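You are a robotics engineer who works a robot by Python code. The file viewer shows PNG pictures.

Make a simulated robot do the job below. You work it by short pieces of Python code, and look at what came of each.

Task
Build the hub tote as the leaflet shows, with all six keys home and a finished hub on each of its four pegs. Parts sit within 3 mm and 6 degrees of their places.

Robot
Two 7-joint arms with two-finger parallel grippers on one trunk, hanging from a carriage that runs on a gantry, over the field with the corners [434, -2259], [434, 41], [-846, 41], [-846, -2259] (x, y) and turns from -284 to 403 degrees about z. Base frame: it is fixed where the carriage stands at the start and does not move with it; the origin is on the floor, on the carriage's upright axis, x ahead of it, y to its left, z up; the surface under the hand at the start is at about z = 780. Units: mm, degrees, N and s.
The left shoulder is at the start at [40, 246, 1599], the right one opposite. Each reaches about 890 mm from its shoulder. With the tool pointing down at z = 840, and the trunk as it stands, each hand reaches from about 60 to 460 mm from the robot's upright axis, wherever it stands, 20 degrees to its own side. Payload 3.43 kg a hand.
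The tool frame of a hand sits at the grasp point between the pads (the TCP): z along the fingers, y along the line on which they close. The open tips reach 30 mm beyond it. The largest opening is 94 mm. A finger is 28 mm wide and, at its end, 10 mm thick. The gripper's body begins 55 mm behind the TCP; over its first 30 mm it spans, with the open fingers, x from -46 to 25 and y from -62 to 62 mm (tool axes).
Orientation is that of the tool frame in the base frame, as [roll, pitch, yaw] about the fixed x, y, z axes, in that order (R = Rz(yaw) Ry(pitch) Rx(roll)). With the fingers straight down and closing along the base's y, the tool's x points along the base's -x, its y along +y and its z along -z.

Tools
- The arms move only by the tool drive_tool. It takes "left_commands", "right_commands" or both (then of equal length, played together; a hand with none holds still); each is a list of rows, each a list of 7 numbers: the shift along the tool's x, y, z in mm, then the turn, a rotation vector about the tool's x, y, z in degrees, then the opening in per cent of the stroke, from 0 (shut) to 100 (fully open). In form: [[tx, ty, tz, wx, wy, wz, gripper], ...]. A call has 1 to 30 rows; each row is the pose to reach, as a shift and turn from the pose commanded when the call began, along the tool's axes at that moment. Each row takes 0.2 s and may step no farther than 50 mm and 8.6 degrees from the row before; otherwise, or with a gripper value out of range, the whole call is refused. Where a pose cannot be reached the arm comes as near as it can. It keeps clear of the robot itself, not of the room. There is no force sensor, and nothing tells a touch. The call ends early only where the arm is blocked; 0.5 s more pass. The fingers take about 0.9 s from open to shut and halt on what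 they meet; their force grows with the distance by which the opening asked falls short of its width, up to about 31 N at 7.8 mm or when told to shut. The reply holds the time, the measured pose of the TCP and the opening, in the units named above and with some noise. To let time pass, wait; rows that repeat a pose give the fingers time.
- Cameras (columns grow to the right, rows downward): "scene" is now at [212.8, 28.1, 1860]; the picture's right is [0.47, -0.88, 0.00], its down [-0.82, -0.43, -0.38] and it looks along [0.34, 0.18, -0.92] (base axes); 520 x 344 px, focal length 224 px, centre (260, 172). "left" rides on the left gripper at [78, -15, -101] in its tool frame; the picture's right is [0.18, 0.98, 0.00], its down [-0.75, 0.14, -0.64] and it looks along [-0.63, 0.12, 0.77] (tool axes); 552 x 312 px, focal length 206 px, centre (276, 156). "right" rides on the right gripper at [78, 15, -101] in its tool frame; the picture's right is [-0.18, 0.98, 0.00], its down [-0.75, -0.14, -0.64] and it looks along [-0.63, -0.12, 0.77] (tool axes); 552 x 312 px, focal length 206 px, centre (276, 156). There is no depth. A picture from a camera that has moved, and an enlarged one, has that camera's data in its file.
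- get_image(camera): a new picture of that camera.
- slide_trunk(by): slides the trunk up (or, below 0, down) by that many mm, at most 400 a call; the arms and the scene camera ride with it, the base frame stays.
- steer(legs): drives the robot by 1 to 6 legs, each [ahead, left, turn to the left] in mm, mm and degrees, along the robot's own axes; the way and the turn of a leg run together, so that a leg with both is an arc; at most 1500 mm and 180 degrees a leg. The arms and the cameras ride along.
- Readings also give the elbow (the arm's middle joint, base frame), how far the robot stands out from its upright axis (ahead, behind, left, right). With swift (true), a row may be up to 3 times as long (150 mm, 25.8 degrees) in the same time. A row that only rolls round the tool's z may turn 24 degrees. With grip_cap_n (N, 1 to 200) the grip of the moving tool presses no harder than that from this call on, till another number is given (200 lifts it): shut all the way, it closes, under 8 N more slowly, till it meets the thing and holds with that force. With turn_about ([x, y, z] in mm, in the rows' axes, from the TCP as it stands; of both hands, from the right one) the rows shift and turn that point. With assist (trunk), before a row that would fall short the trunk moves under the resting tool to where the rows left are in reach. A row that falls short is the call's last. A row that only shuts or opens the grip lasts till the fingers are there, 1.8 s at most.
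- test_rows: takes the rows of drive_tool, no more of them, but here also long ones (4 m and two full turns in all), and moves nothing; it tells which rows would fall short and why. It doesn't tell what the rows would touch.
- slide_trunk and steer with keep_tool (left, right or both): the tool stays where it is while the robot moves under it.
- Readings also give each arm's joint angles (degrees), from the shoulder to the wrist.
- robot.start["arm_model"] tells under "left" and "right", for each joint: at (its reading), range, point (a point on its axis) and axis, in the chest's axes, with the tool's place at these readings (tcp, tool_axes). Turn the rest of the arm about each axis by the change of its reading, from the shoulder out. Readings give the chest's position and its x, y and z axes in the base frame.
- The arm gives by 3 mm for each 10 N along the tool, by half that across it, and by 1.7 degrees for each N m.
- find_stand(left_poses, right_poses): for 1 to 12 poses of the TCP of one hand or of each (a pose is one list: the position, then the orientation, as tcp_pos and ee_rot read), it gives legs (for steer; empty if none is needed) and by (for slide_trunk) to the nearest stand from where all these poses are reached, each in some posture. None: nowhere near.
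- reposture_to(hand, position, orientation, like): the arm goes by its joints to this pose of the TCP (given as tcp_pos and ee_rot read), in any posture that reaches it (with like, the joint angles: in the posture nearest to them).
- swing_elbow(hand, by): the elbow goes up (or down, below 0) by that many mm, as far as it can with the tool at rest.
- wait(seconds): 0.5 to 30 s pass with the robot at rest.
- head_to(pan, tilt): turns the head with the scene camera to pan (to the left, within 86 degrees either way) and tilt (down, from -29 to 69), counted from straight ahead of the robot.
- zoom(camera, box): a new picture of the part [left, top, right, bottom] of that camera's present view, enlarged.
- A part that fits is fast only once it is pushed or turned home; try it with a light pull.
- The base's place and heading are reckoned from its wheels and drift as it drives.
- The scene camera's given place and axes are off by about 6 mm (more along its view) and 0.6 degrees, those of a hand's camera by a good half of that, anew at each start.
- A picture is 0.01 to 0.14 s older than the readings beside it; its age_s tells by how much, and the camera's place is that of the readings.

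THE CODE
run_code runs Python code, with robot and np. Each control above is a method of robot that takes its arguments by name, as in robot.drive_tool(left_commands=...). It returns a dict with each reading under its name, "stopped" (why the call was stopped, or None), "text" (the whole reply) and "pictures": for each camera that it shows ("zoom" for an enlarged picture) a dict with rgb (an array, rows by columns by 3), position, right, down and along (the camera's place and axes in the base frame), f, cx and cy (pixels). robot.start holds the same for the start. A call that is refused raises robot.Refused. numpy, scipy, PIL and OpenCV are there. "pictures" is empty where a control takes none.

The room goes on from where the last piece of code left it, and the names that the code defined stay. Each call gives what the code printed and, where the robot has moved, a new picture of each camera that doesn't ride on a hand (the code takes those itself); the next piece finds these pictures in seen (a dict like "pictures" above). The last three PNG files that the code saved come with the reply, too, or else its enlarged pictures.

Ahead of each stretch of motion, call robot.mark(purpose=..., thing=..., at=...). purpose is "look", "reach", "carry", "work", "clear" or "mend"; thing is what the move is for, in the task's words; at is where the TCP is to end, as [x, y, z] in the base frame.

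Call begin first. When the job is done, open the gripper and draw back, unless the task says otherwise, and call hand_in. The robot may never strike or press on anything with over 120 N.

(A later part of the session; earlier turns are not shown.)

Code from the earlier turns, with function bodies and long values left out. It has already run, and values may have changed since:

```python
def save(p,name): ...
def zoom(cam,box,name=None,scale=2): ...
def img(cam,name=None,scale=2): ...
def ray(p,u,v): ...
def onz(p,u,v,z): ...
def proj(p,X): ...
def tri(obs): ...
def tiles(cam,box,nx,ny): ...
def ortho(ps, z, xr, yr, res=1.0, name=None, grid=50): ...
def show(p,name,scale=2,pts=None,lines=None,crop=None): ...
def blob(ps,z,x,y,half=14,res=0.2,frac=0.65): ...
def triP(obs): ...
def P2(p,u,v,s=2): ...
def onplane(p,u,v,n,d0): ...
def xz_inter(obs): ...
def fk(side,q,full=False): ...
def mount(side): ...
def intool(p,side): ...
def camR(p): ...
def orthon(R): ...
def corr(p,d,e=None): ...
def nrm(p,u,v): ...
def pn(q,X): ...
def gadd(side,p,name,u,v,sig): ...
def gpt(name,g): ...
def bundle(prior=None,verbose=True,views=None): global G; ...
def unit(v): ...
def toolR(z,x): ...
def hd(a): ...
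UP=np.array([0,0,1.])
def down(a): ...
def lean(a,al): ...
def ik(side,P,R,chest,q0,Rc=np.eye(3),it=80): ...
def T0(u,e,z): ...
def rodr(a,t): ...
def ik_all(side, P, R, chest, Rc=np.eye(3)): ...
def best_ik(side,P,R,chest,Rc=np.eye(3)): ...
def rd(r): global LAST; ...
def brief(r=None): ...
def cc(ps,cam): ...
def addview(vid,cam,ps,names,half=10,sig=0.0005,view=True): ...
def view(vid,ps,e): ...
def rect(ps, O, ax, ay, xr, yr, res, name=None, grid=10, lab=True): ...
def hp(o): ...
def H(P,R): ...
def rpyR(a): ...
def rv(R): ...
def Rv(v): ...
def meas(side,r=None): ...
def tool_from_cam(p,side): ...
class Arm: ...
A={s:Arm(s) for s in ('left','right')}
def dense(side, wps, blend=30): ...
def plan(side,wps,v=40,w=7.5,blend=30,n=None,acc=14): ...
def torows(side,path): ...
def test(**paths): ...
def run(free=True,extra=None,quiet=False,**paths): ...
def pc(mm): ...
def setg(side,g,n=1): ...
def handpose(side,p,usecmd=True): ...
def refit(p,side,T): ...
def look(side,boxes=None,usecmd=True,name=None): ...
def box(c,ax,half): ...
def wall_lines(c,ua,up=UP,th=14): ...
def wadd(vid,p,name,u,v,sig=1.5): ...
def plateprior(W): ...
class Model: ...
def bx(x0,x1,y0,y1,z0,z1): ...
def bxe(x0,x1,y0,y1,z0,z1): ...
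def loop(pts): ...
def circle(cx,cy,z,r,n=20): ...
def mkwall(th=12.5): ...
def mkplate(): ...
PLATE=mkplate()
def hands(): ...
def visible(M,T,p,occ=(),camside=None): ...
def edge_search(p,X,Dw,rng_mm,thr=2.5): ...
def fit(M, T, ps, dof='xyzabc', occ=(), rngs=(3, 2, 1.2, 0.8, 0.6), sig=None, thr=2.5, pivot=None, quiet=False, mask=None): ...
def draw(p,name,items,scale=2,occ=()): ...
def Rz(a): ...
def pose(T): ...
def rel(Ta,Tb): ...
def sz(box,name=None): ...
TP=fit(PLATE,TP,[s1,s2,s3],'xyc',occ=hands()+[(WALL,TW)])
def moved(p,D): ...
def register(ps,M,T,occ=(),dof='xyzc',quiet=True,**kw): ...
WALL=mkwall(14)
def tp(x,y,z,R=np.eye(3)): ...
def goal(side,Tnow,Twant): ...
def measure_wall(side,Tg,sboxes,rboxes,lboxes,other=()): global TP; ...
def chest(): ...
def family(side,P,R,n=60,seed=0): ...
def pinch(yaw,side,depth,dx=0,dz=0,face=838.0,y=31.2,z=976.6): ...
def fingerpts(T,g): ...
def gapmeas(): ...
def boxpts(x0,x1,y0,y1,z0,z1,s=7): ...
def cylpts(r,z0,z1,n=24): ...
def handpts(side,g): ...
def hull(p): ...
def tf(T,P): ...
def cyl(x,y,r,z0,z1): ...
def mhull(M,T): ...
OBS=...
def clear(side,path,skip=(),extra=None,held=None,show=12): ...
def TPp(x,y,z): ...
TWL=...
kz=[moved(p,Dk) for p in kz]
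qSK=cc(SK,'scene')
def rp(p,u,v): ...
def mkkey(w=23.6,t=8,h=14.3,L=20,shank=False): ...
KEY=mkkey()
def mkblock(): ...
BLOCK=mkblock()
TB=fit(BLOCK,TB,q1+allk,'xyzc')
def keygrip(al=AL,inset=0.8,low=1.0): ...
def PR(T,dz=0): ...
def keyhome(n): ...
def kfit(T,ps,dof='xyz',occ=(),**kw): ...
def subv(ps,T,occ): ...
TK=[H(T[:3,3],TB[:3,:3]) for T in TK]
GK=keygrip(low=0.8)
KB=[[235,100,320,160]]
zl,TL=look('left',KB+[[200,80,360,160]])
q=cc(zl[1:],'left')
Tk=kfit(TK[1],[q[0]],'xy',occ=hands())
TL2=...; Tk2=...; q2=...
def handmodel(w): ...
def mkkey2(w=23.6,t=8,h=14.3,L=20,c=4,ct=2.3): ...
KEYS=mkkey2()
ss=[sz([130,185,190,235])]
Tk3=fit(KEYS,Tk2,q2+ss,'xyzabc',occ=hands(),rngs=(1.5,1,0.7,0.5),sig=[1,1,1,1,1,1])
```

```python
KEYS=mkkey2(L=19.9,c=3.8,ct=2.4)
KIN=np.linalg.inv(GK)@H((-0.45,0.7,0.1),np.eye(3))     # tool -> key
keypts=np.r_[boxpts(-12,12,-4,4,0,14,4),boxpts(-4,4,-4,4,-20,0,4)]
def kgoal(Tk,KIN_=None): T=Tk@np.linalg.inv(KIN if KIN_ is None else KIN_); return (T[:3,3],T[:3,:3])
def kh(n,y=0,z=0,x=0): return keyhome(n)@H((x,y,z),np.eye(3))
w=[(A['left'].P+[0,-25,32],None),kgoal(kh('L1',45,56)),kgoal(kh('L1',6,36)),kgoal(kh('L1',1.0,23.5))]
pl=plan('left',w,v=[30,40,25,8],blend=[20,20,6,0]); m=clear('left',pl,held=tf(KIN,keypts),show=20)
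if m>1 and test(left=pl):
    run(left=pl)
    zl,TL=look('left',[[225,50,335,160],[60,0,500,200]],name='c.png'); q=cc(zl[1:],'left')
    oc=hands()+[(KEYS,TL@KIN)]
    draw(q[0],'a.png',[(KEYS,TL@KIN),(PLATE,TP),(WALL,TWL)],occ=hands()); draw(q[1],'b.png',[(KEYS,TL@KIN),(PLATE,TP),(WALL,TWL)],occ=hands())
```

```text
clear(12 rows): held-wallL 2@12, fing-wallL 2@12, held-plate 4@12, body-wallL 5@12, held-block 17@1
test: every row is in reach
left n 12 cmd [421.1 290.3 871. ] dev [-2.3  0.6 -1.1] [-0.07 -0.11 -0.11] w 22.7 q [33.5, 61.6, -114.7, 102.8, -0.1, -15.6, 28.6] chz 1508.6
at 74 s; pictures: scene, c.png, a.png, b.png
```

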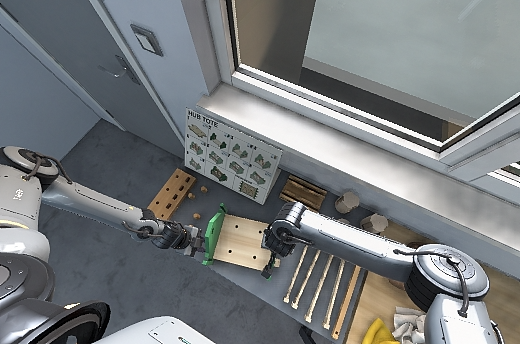

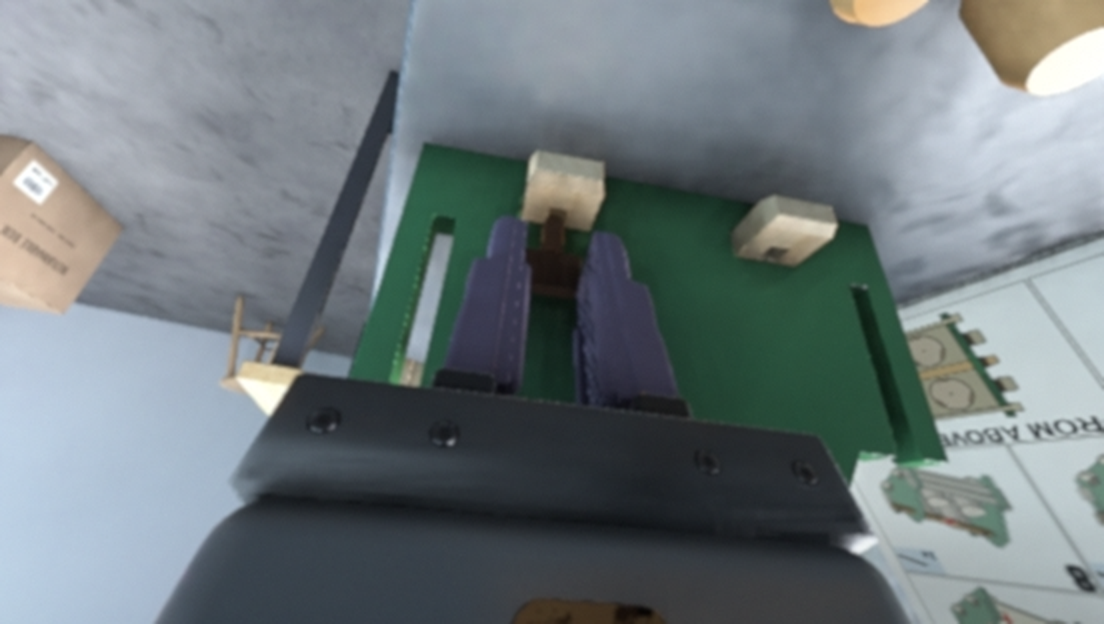

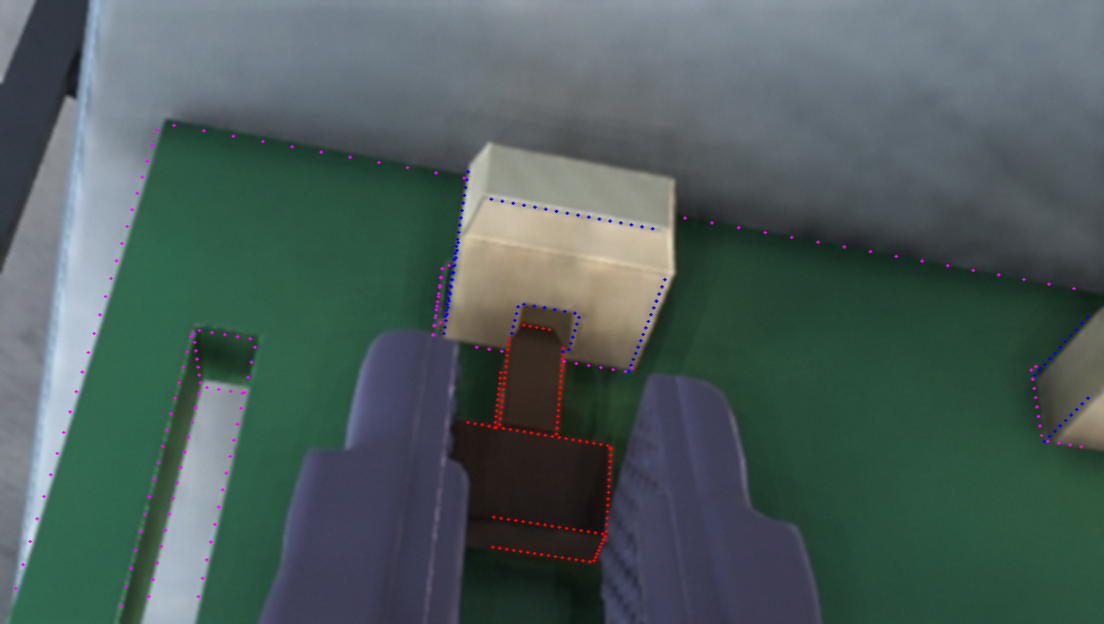

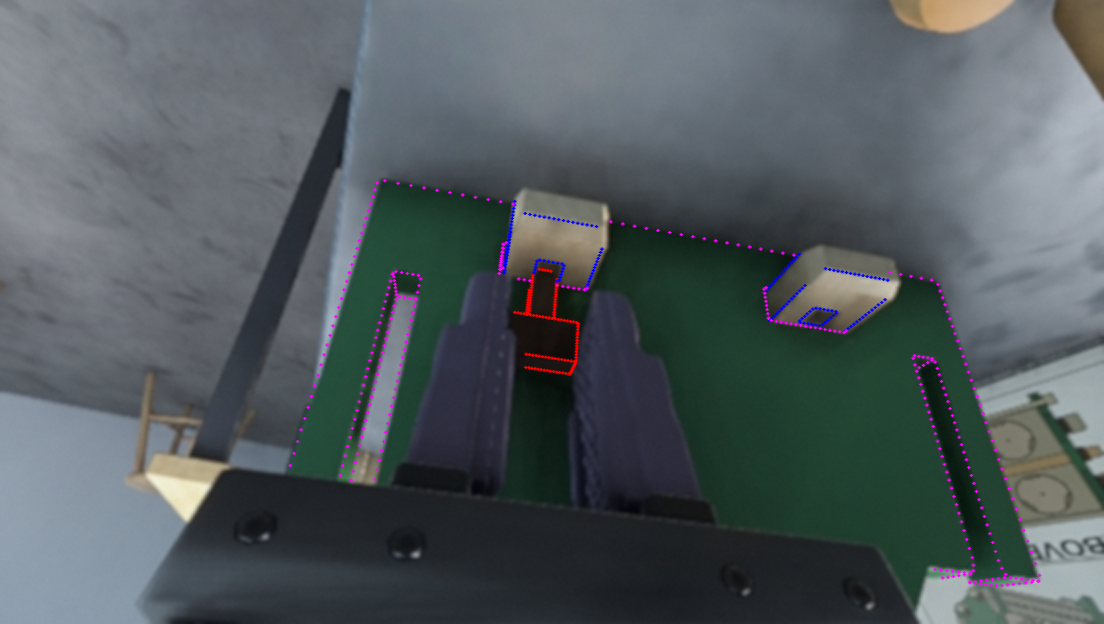

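```python
def mkplate2(tw=14.85,ty=151.0,cy=145.0,c=2.5,zt=33.9):
    ed=[((x,-110,z),(x,110,z)) for x in (-90,90) for z in (20,34)]+[((-90,y,34),(90,y,34)) for y in (-110,110)]; pcs=[bx(-90,90,-110,110,20,34)]; zb=54-zt
    for a in (-50,50):
        for sg in (-1,1):
            ed+=circle(a,sg*50,34,6.55)+loop([(a-4.6,sg*124.4,zt),(a+4.6,sg*124.4,zt),(a+4.6,sg*133.6,zt),(a-4.6,sg*133.6,zt)])
            r1=[(a-tw,sg*cy,zb),(a+tw,sg*cy,zb),(a+tw,sg*cy,zt),(a-tw,sg*cy,zt)]; r2=[(a-tw+c,sg*ty,zb+c),(a+tw-c,sg*ty,zb+c),(a+tw-c,sg*ty,zt-c),(a-tw+c,sg*ty,zt-c)]
            ed+=[((p[0],sg*111,p[2]),p) for p in r1]+loop(r1)+loop(r2)+list(zip(r1,r2)); pcs.append(bx(a-tw,a+tw,sg*100,sg*cy,zb,zt)+r2)
    return Model(pcs,ed,step=1.2)
TB_=[[245,65,325,125],[355,85,435,145]]
zl,TL=look('left',TB_+[[235,90,320,160]]); q=cc(zl[1:],'left'); oc=hands()+[(KEYS,TL@KIN),(WALL,TWL)]
for kw in (dict(),dict(ty=150.5),dict(ty=151,c=2.2),dict(ty=151,c=2.8),dict(ty=151.5,cy=145),dict(tw=15,zt=34),dict(tw=14.7,zt=33.7)):
    print(kw,end=' '); fit(mkplate2(**kw),TP,q[:2],'xyz',occ=oc,rngs=(1.5,1,0.6,0.4))
PLATE=mkplate2(); Tp=fit(PLATE,TP,q[:2],'xyz',occ=oc,rngs=(1.5,1,0.6,0.4))
Tk=fit(KEYS,TL@KIN,[q[2]],'xza',occ=hands(),rngs=(1,0.6,0.4),sig=[1,1,1]); print('key vs hole',rel(Tp@np.linalg.inv(TP)@keyhome('L1'),Tk))
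draw(q[0],'a.png',[(KEYS,Tk),(PLATE,Tp)],occ=oc); draw(q[1],'b.png',[(KEYS,Tk),(PLATE,Tp)],occ=oc);
```

```text
{} fit xyz [0.2  1.34 1.16] sd [0.04 0.08 0.07] n 393 med 0.12
{'ty': 150.5} fit xyz [0.21 1.59 1.14] sd [0.04 0.07 0.06] n 359 med 0.12
{'ty': 151, 'c': 2.2} fit xyz [0.23 1.28 1.12] sd [0.04 0.07 0.06] n 409 med 0.1
{'ty': 151, 'c': 2.8} fit xyz [0.22 1.3  1.14] sd [0.04 0.08 0.07] n 339 med 0.14
{'ty': 151.5, 'cy': 145} fit xyz [0.21 1.09 1.13] sd [0.04 0.07 0.06] n 370 med 0.1
{'tw': 15, 'zt': 34} fit xyz [0.31 1.23 1.02] sd [0.03 0.07 0.07] n 413 med 0.12
{'tw': 14.7, 'zt': 33.7} fit xyz [-0.01  1.36  1.48] sd [0.04 0.07 0.07] n 336 med 0.1
fit xyz [0.2  1.34 1.16] sd [0.04 0.08 0.07] n 393 med 0.12
fit xza [0.25 0.22 1.62] sd [0.05 0.09 0.5 ] n 92 med 0.09
key vs hole (array([-1.57,  0.2 , 22.13]), array([ 1.5 , -0.1 , -0.08]))
at 74 s; pictures: a.png, b.png
```

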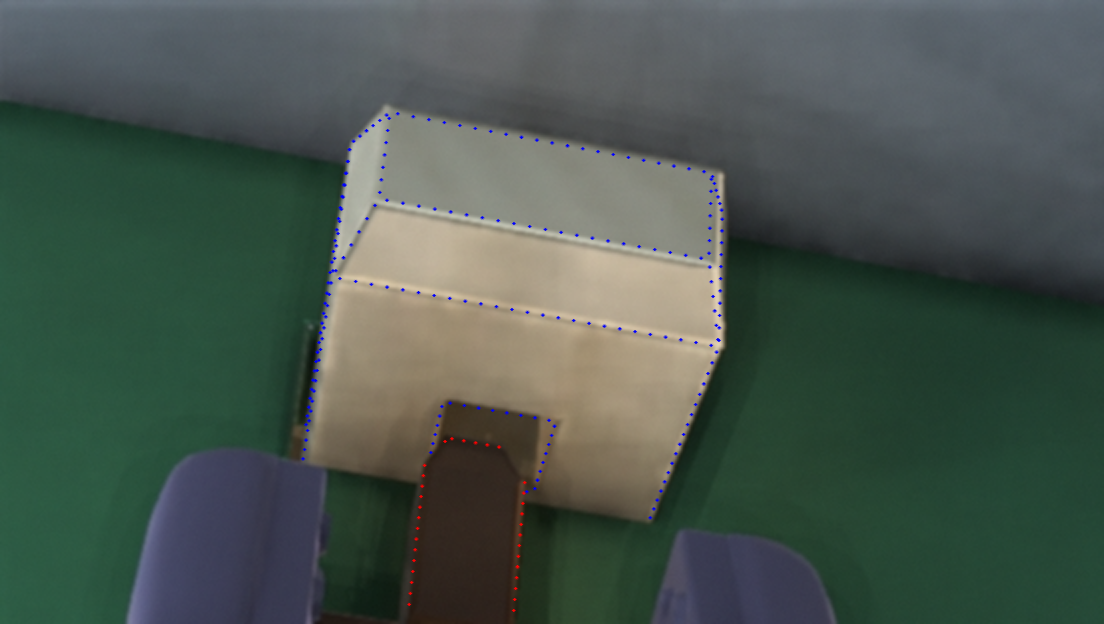

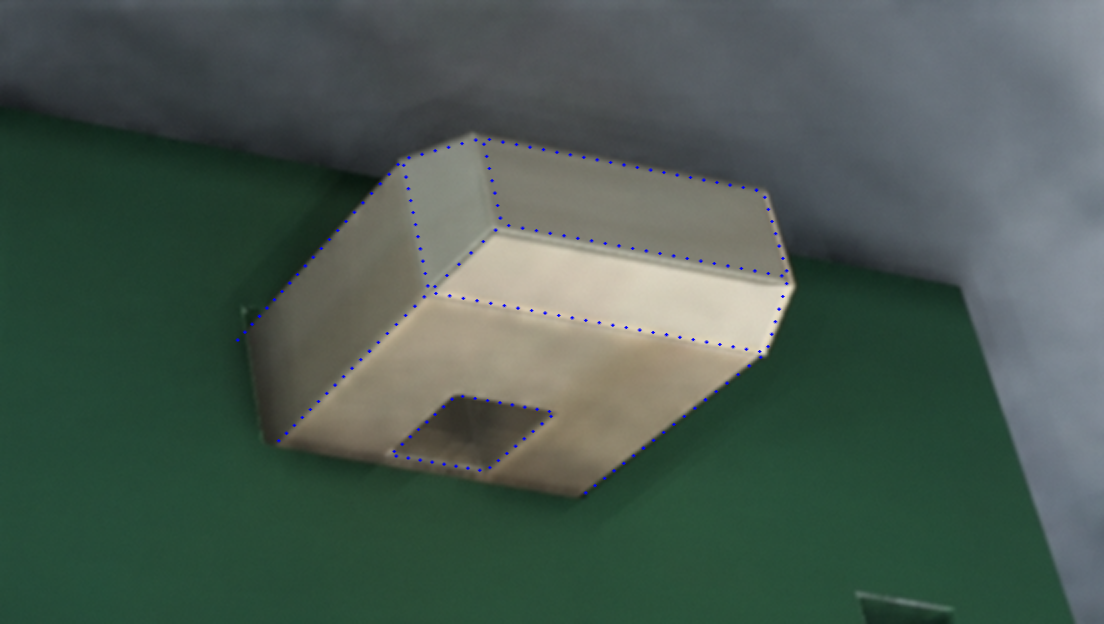

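```python
PLATE=mkplate2(c=2.1,ty=151.2,tw=14.9)
def shift(side,frame,v): return (A[side].P+frame[:3,:3]@np.array(v,float),None)
robot.mark(purpose='work',thing='key into the near left tenon',at=[float(v) for v in kgoal(kh('L1'))[0]])
K=keyhome('L1')
run(left=plan('left',[shift('left',K,(1.5,-0.6,-1.5)),shift('left',K,(1.5,-0.6,-12))],v=[2,4],blend=0),free=False)
def keymeas(n,wall,boxes=None,side='left',name='a.png',usecmd=False,M=None):
    zl,TL=look(side,boxes or [[245,75,325,135],[60,20,500,200],[235,90,320,160]],usecmd=usecmd); q=cc(zl[1:],side); oc=hands()+[(KEYS,TL@KIN),(WALL,wall)]
    Tp=fit(PLATE,TP,q[:2],'xyz',occ=oc,rngs=(2,1.5,1,0.6,0.4),quiet=True); Kh=Tp@np.linalg.inv(TP)@keyhome(n)
    Tk=fit(KEY,TL@KIN,[q[2]],'xz',occ=hands()+[(PLATE,Tp)],rngs=(2,1,0.6,0.4),sig=[1,2],quiet=True)
    print('plate seen',rel(TP,Tp)[0],'key in hand',rel(TL@KIN,Tk)[0],'key vs hole',rel(Kh,Tk))
    draw(q[2],name,[(KEYS,Tk),(PLATE,Tp)],occ=hands()); return rel(Kh,Tk)[0]
keymeas('L1',TWL);
```

```text
left n 4 cmd [422.5 290.2 858.9] dev [-1.1 -0.2  1.1] [-0.07 -0.11 -0.1 ] w 22.7 q [32.8, 60.1, -114.4, 100.5, 0.1, -14.8, 28.9] chz 1508.6
plate seen [-0.    2.12  1.22] key in hand [0.39 0.   0.44] key vs hole (array([ 0.73, -0.66, 12.24]), array([-0.08, -0.13, -0.14]))
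at 75 s; pictures: scene, a.png
```

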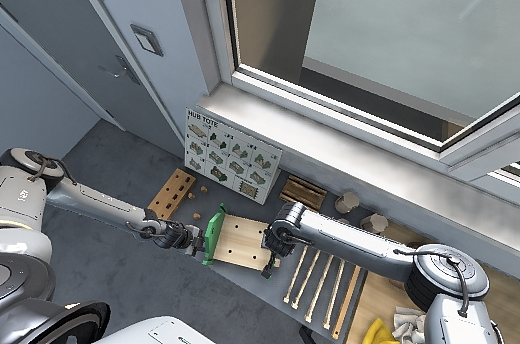

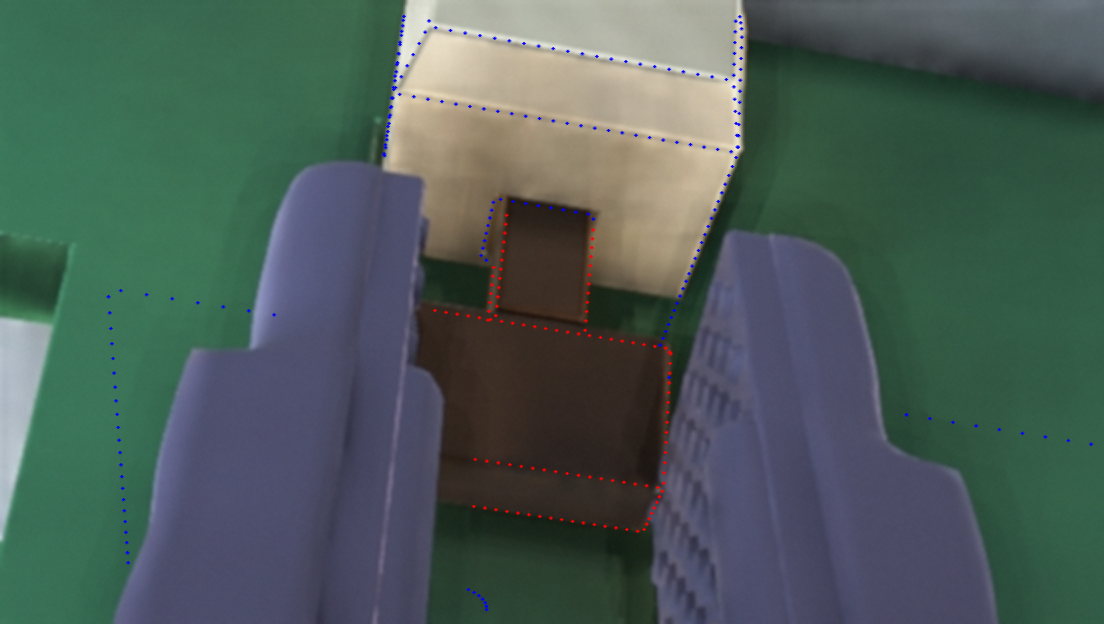

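```python
run(left=plan('left',[shift('left',K,(-0.4,0.2,-12.5))],v=4),free=False)
keymeas('L1',TWL);
```

```text
left n 4 cmd [422.1 290.3 846.4] dev [ 0.5 -0.1  1.1] [-0.26 -0.16 -0.1 ] w 22.7 q [31.8, 58.6, -114.2, 97.8, 0.8, -13.7, 29.0] chz 1508.7
plate seen [1.17 1.35 0.53] key in hand [0.2  0.   0.48] key vs hole (array([ 0.7 , -0.8 ,  0.82]), array([-0.29, -0.14, -0.  ]))
at 76 s; pictures: scene, a.png
```

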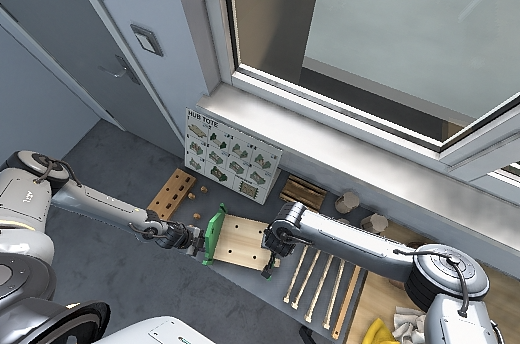

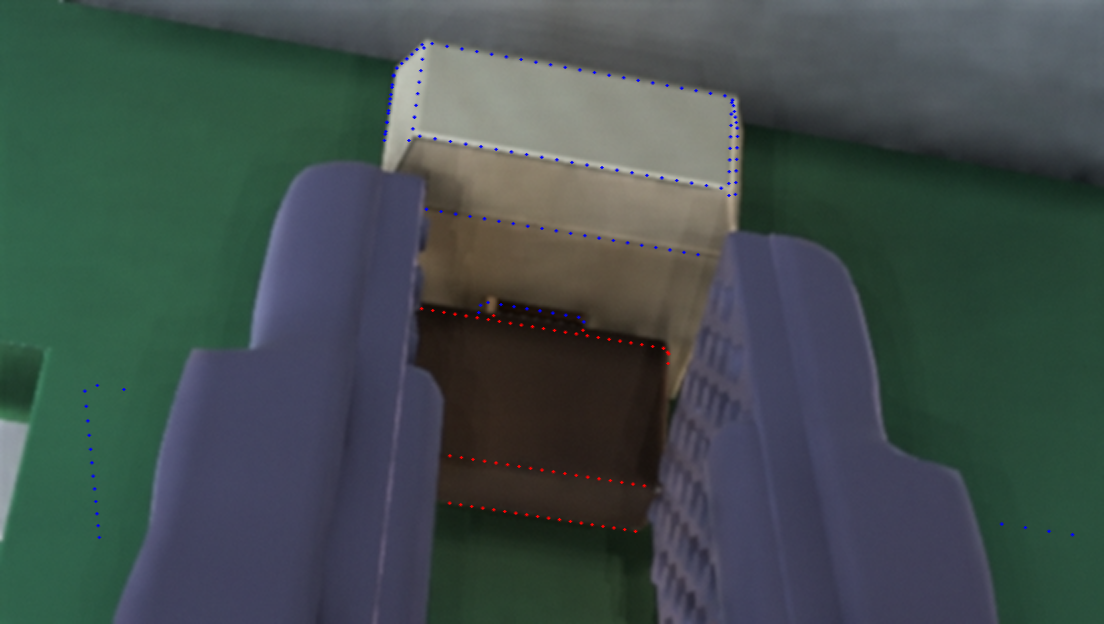

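```python
run(left=plan('left',[shift('left',K,(-0.3,0,-4.0))],v=2),free=False)
keymeas('L1',TWL);
```

```text
left n 3 cmd [421.8 290.2 842.4] dev [0.8 0.2 4.7] [-0.77 -0.2  -0.04] w 22.7 q [31.7, 58.5, -114.1, 97.5, 1.0, -12.9, 28.9] chz 1508.8
plate seen [0.69 1.5  0.05] key in hand [0.   0.   0.56] key vs hole (array([ 0.44, -0.67,  1.16]), array([-0.77,  0.1 , -0.1 ]))
at 77 s; pictures: scene, a.png
```

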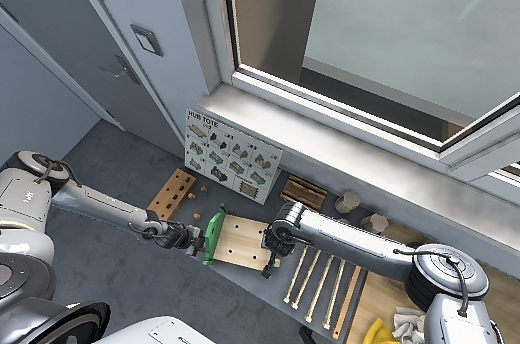

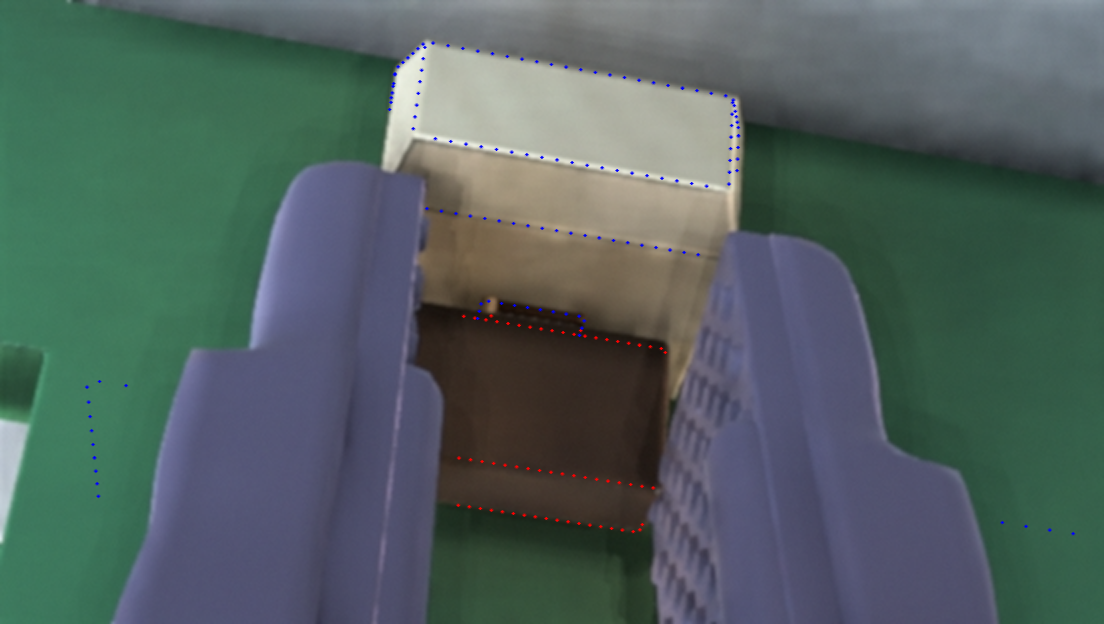

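```python
run(left=plan('left',[shift('left',K,(0.2,0,4.0))],v=4),free=False)
run(left=[(A['left'].T,0)]+plan('left',[shift('left',K,(0,0,4.0))],v=2),free=False,extra=dict(grip_cap_n=3))
keymeas('L1',TWL);
```

```text
left n 2 cmd [422.  290.2 846.4] dev [ 0.6 -0.   0.9] [-0.48 -0.12 -0.04] w 22.7 q [31.7, 58.6, -114.0, 97.7, 0.8, -13.3, 28.9] chz 1508.4
left n 4 cmd [422.  290.2 850.4] dev [-0.6  0.5  0.7] [-0.07  0.27 -0.16] w 23.7 q [32.0, 58.9, -113.9, 98.5, 0.0, -14.2, 29.1] chz 1508.6
plate seen [-0.37  1.49  1.33] key in hand [0.41 0.   0.6 ] key vs hole (array([ 0.63, -0.77,  3.59]), array([ 0.04,  0.09, -0.21]))
at 79 s; pictures: scene, a.png
```

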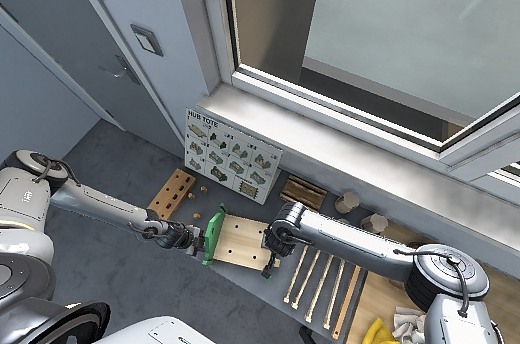

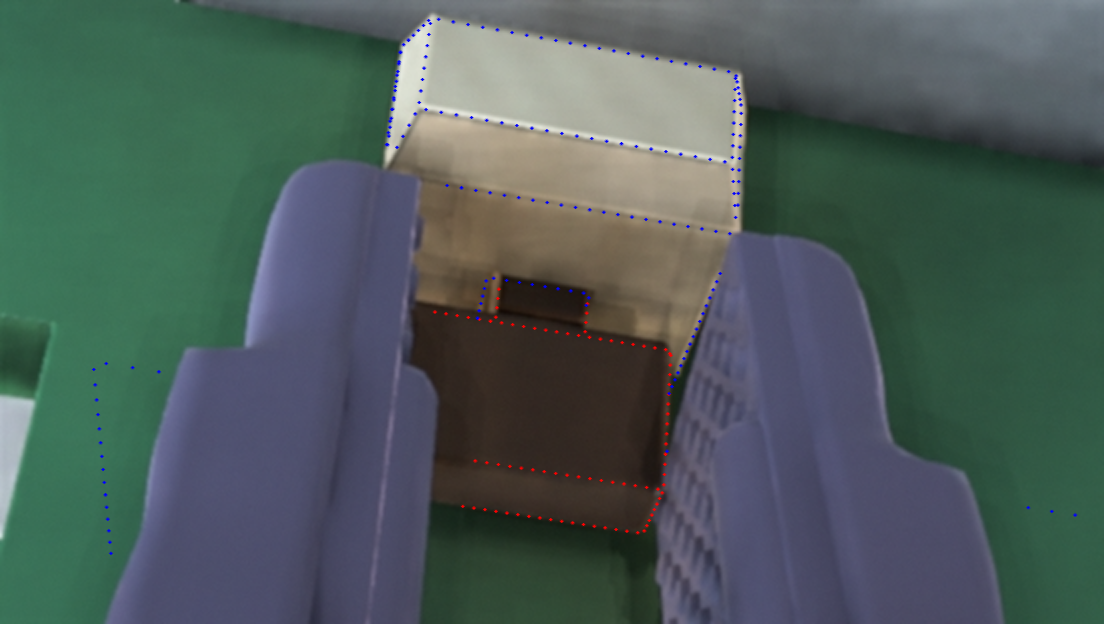

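```python
P0=A['left'].P
run(left=[(A['left'].T,0)]+plan('left',[shift('left',K,(-0.2,0.2,17.5))],v=8),free=False,extra=dict(grip_cap_n=200))
keymeas('L1',TWL,name='b.png')
run(left=plan('left',[shift('left',K,(0,0,-19)),shift('left',K,(0,0,-30.5))],v=[6,3],blend=0),free=False)
keymeas('L1',TWL);
```

```text
left n 4 cmd [421.8 290.4 867.9] dev [ 0.3 -0.4 -0.4] [-0.14  0.16 -0.12] w 22.9 q [33.0, 61.4, -113.5, 102.4, -1.2, -15.6, 28.8] chz 1508.6
plate seen [0.6  1.46 0.46] key in hand [ 0.57 -0.   -0.26] key vs hole (array([ 0.73, -1.07, 20.27]), array([-0.03,  0.14, -0.17]))
left n 8 cmd [421.8 290.4 837.4] dev [-0.6  0.3  7.6] [-1.01 -0.08 -0.02] w 22.9 q [31.6, 57.8, -114.5, 96.4, 1.4, -12.2, 29.2] chz 1511.5
plate seen [0.73 1.85 0.82] key in hand [-0.    0.   -0.75] key vs hole (array([ 0.35, -1.1 , -3.48]), array([-0.93,  0.17, -0.11]))
at 82 s; pictures: scene, b.png, a.png
```

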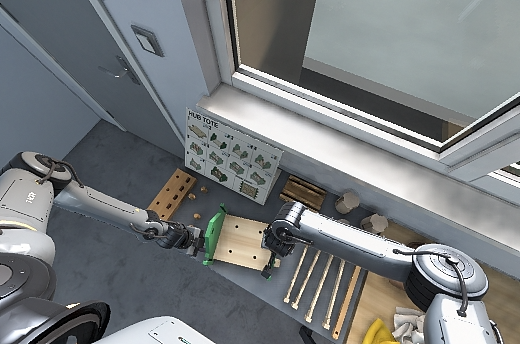

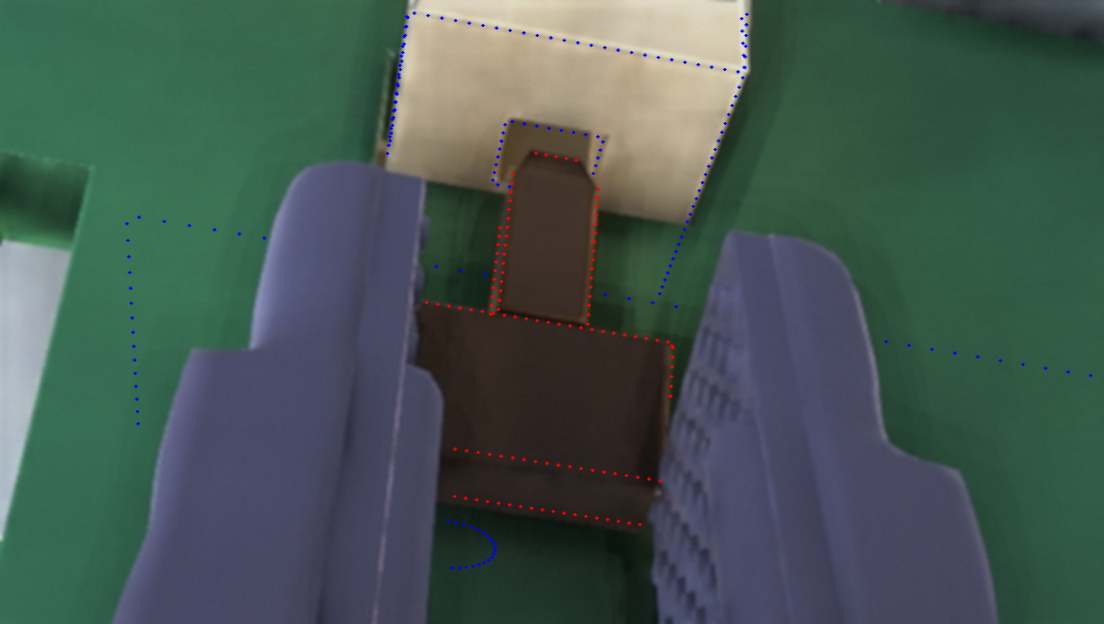

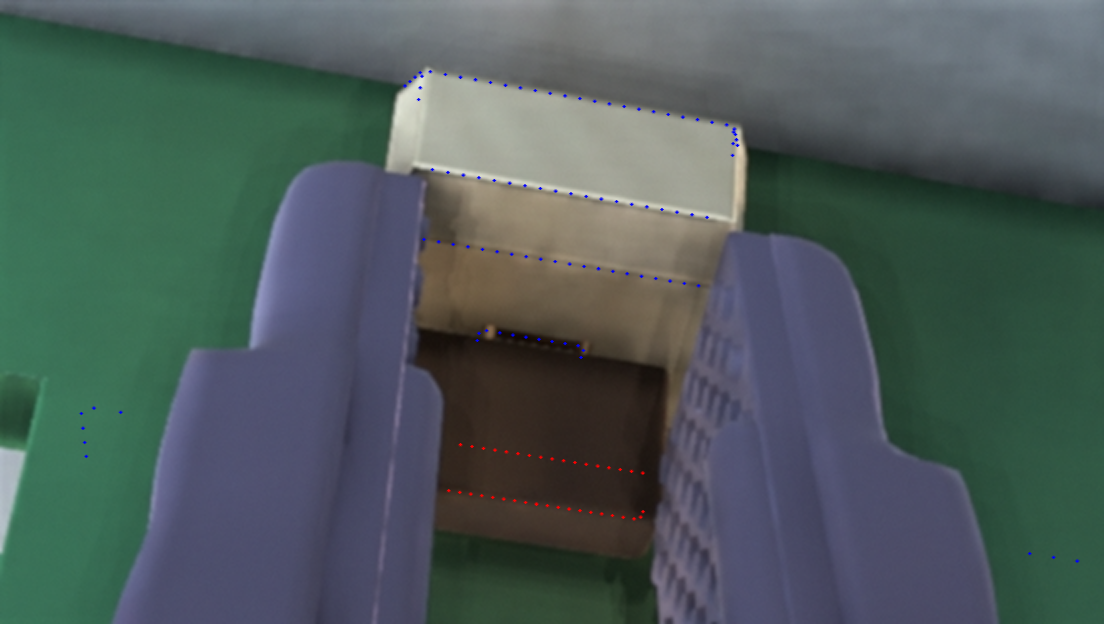

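```python
run(left=plan('left',[shift('left',K,(0,0,6.5))],v=4),free=False)
run(left=[(A['left'].T,0)]+plan('left',[shift('left',K,(0,0,3.5))],v=2),free=False,extra=dict(grip_cap_n=3))
keymeas('L1',TWL);
```

```text
left n 2 cmd [421.8 290.4 843.9] dev [-0.5 -0.3  1.6] [-0.33  0.11 -0.22] w 22.9 q [31.8, 58.0, -114.3, 96.9, 0.8, -13.2, 29.3] chz 1509.7
left n 3 cmd [421.8 290.4 847.4] dev [-1.5  0.1  0.7] [-0.34  0.11 -0.12] w 23.8 q [31.8, 58.3, -114.3, 97.4, 0.7, -13.5, 29.2] chz 1510.0
plate seen [-0.54  1.82  1.12] key in hand [ 0.2   0.   -0.98] key vs hole (array([-0.41, -0.17, -1.29]), array([-0.19,  0.22, -0.15]))
at 83 s; pictures: scene, a.png
```

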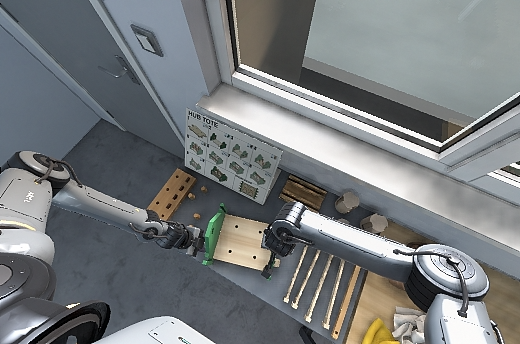

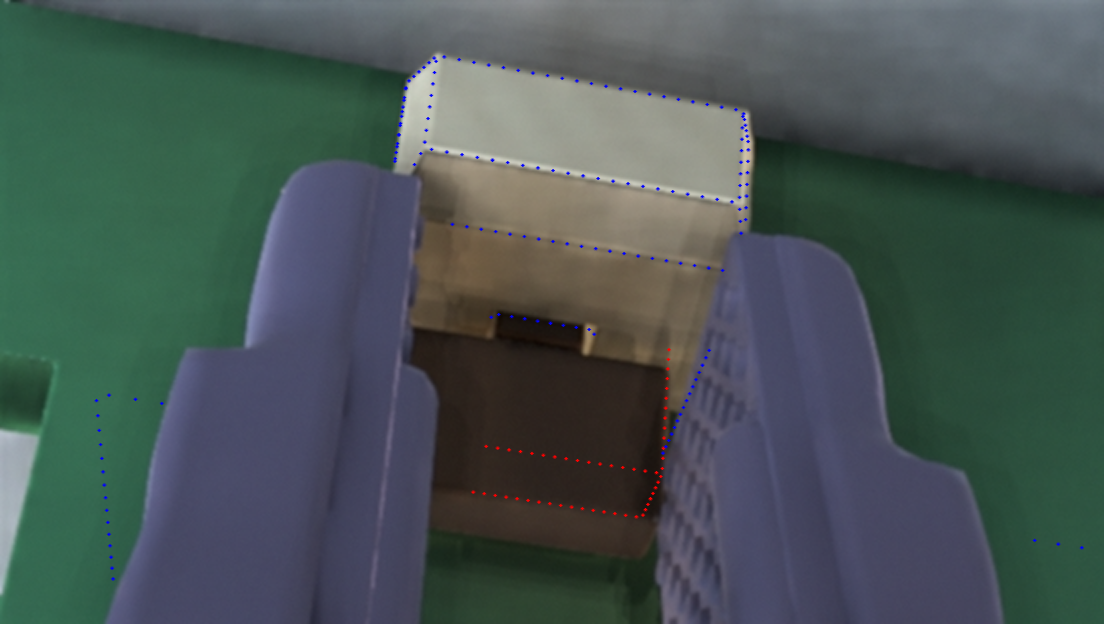

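```python
run(left=plan('left',[shift('left',K,(0.3,0.2,-3.2))],v=3),free=False)
robot.mark(purpose='clear',thing='key',at=[float(v) for v in shift('left',K,(0,25,35))[0]])
run(left=setg('left',pc(32)),free=False,extra=dict(grip_cap_n=200))
zz,_=look('left',[[235,90,320,160]]); show(zz[1],'a.png')
TPL=TP.copy()
OBS['keyL1']=mhull(KEY,keyhome('L1'))
def reach_key(i,first,vs,name='b.png'):
    robot.mark(purpose='reach',thing='key',at=[float(v) for v in (TK[i]@GK)[:3,3]])
    w=first+[(*PR(TK[i]@GK,48),pc(32)),PR(TK[i]@GK,18)]
    pl=plan('left',w,v=vs+[40,20],blend=[10]+[22]*(len(w)-1)); m=clear('left',pl[1:],show=12,extra={'keys':sum([mhull(KEY,TK[j]) for j in KEYSLEFT],[])})
    return pl,m
KEYSLEFT=[0,2,3,4,5]
pl,m=reach_key(2,[shift('left',K,(0,14,24)),shift('left',K,(10,70,48))],[14,35])
if m>1 and test(left=pl): run(left=pl)
def key_hover(i,name='b.png'):
    zl,TL=look('left',[[200,80,360,140]]); q=cc(zl[1:],'left'); Tk=kfit(TK[i],q,'xy',occ=hands(),quiet=True); print('key seen at',rel(TK[i],Tk)[0],'hand vs cmd',(TL[:3,3]-A['left'].P).round(2)); draw(q[0],name,[(KEY,Tk)],occ=hands()); return Tk
Tk=key_hover(2)
```

```text
left n 2 cmd [422.  290.6 844.2] dev [-0.5  0.1  0.1] [-0.36  0.19 -0.16] w 23.8 q [31.7, 58.0, -114.2, 96.8, 0.7, -13.0, 29.3] chz 1510.1
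left n 1 cmd [422.  290.6 844.2] dev [ 1.2  1.4 -0.2] [-0.24 -0.25 -0.16] w 31.6 q [31.6, 57.9, -114.2, 96.6, 1.2, -13.3, 28.9] chz 1510.0
clear(11 rows): fing-keyL1 3@1, fing-wallL 7@1, fing-plate 8@1, fing-keys 9@11, body-wallL 11@1
test: every row is in reach
left n 12 cmd [482.5 543.  859.7] dev [ 1.   1.1 -1.3] [-0.1   0.19  0.3 ] w 31.6 q [41.5, 66.0, -115.6, 66.7, -14.1, 27.9, 9.3] chz 1509.2
key seen at [0.35 2.45 0.  ] hand vs cmd [ 0.39  0.24 -0.02]
at 87 s; pictures: scene, a.png, b.png
```

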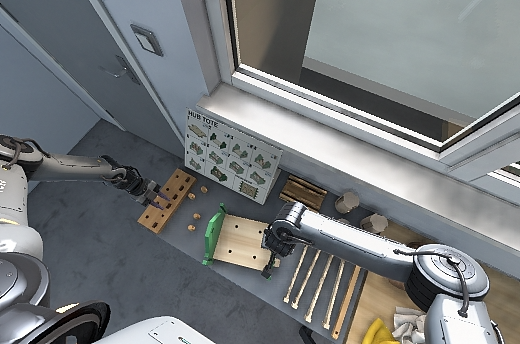

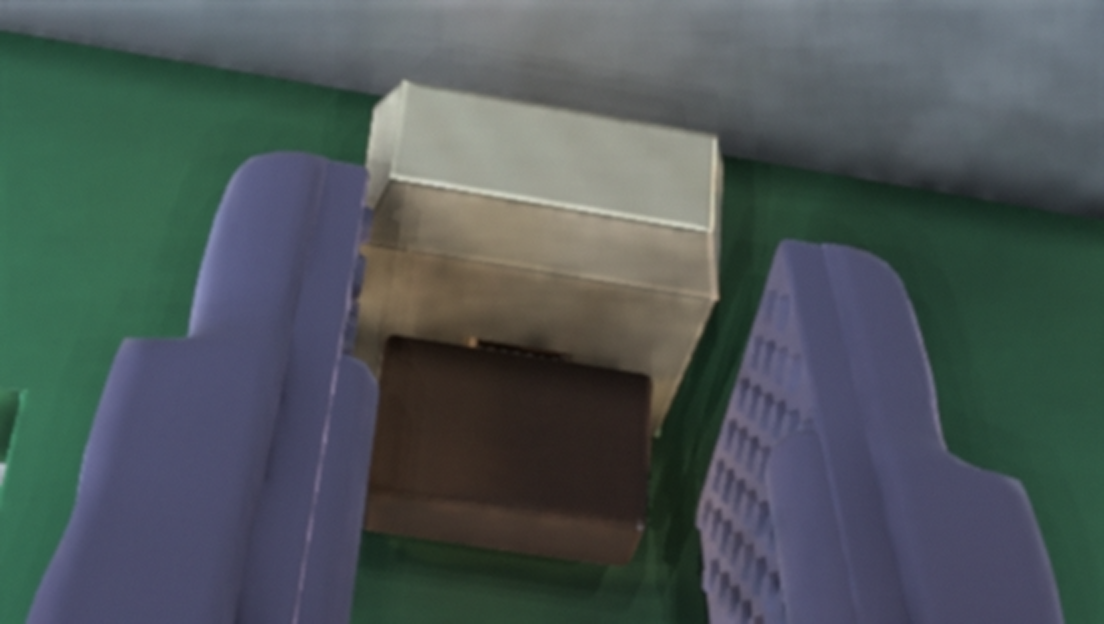

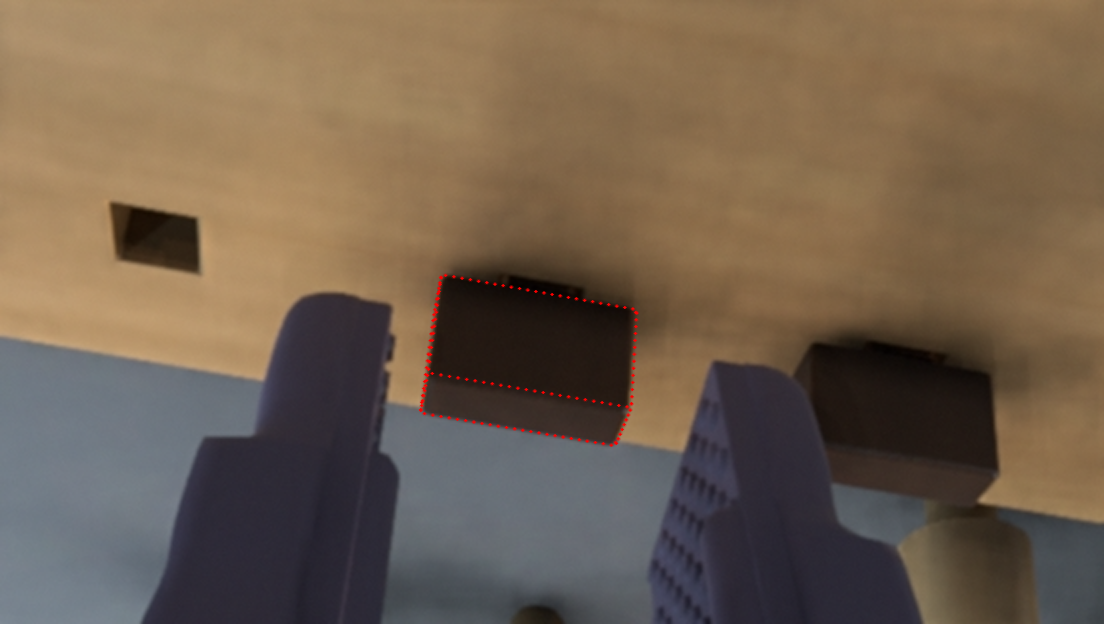

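```python
TB=H(TB[:3,3]+[0,0,0.2],TB[:3,:3])
hl=[]
for x in (-104.5,-34.8,34.8,104.5):
    X=tf(TB,[(x,27.8,0)])[0]; P,a=blob(qSK,X[2],X[0],X[1],half=12,frac=0.7); hl.append(tf(np.linalg.inv(TB),[P])[0]); print(hl[-1].round(2),round(2*np.sqrt(a/np.pi),2))
def mkblock(xs,yh,r,L=140,y0=-52.4,y1=52.4,sq=()):
    ed=loop([(-L,y0,0),(L,y0,0),(L,y1,0),(-L,y1,0)])
    for x in xs: ed+=circle(x,yh,0,r)
    return Model([bx(-L,L,y0,y1,-27,0)],ed,step=1.5)
rect(qSK,TB[:3,3],TB[:3,0],TB[:3,1],(-150,150),(-62,62),0.28,'a.png',grid=10)
zl,TL=look('left',[[100,0,460,200],[0,0,552,200]]); q=cc(zl[1:],'left')
print(rel(TB,fit(BLOCK,TB,[q[0]],'xyzc',occ=hands()+[(KEY,T) for T in TK])))
ssk=sz([130,175,200,235]); show(ssk,'b.png',pts=[tf(TL,[(x,s*(15.8+0.8),30)])[0] for x in (-14,14) for s in (-1,1)]+[tf(TL,[(-24.4,y,-64)])[0] for y in (-39.5,-21.7,21.7,39.5)])
print(rel(TK[3],kfit(TK[3],[ssk],'xy')))
```

```text
[-104.96   27.26    0.  ] 14.02
[-34.99  27.35   0.  ] 14.06
[34.88 27.34  0.  ] 14.05
[104.75  27.33   0.  ] 14.13
fit xyzc [ 0.36  1.85 -1.62 -0.1 ] sd [0.06 0.07 0.08 0.04] n 135 med 0.08
(array([ 0.36,  1.85, -1.62]), array([ 0. ,  0. , -0.1]))
fit xy [-0.6  -0.21] sd [0.06 0.05] n 141 med 0.18
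(array([-0.6 , -0.21,  0.  ]), array([ 0.,  0., -0.]))
at 87 s; pictures: a.png, b.png
```

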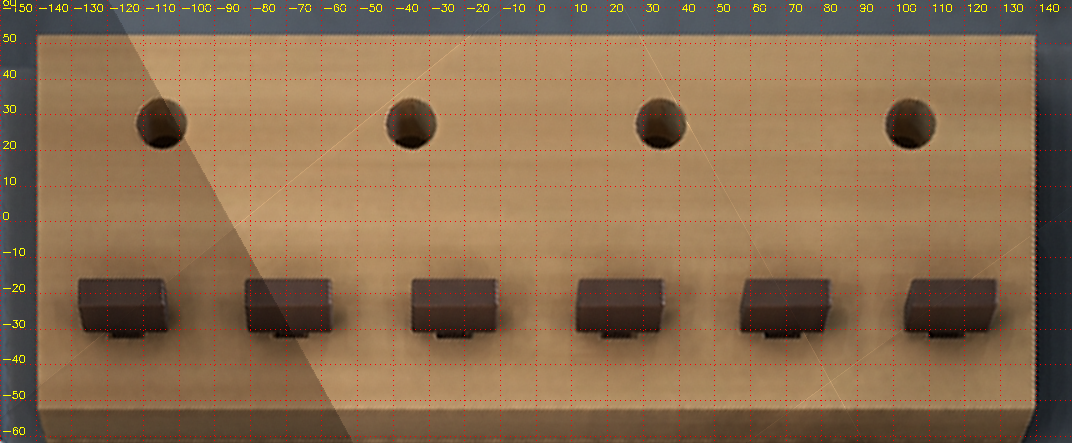

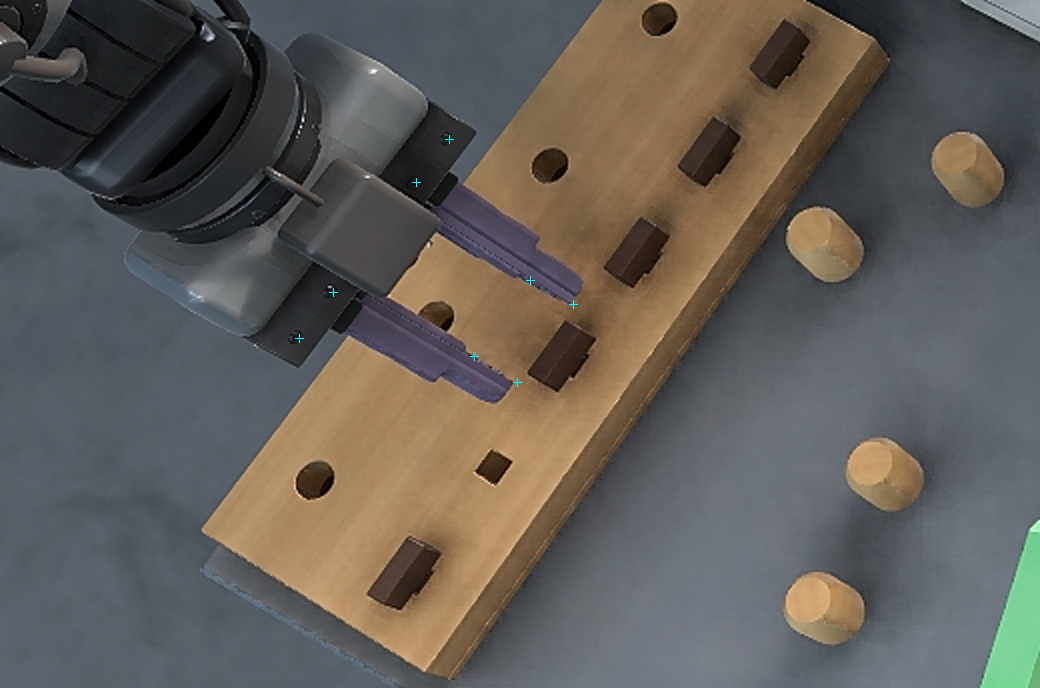

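```python
BLOCK=mkblock((-105,-35,35,105),27.33,7.03,L=139.7)
TB=fit(BLOCK,TB,qSK,'xyc',rngs=(1.5,1,0.6)); print(pose(TB))
TK=[TB@H((-115+46*i,-26.7,0.1),np.eye(3)) for i in range(6)]
kk=[(KEY,TK[i]) for i in KEYSLEFT]
Tb=fit(BLOCK,TB,q,'xyz',occ=hands()+kk,rngs=(2,1.5,1,0.6)); print('hand cam sees block at',rel(TB,Tb)[0])
s6=sz([128,195,170,228]); s7=sz([150,165,200,215])
Tbs=fit(BLOCK,TB,[s6,s7],'xy',occ=hands()+kk,rngs=(2,1.5,1,0.6)); print('scene sees block at',rel(TB,Tbs)[0])
s6r=moved(s6,TB@np.linalg.inv(Tbs))
O=tf(TL,[(-24.4,0,-64)])[0]; rect([s6r],O,TL[:3,1],-TL[:3,2],(-55,55),(-15,15),0.1,'a.png',grid=5)
rect([s6r],tf(TL,[(-14,0,0)])[0],TL[:3,1],-TL[:3,2],(-40,40),(-36,10),0.08,'b.png',grid=5); print(G)
```

```text
fit xyc [ 0.03 -0.05  0.  ] sd [0.02 0.02 0.01] n 409 med 0.04
(array([505.74, 547.8 , 807.67]), array([ 0.  ,  0.  , -1.18]))
fit xyz [ 0.75  1.51 -2.11] sd [0.04 0.04 0.05] n 349 med 0.12
hand cam sees block at [ 0.75  1.51 -2.11]
fit xy [-0.19 -0.07] sd [0.03 0.03] n 275 med 0.1
scene sees block at [-0.19 -0.07  0.  ]
[ 24.50449205 -64.23126238  39.65661853  21.73825048  24.09381704 -74.37192772  47.04210662  13.92835018  48.0027638   29.82712778]
at 87 s; pictures: a.png, b.png
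```

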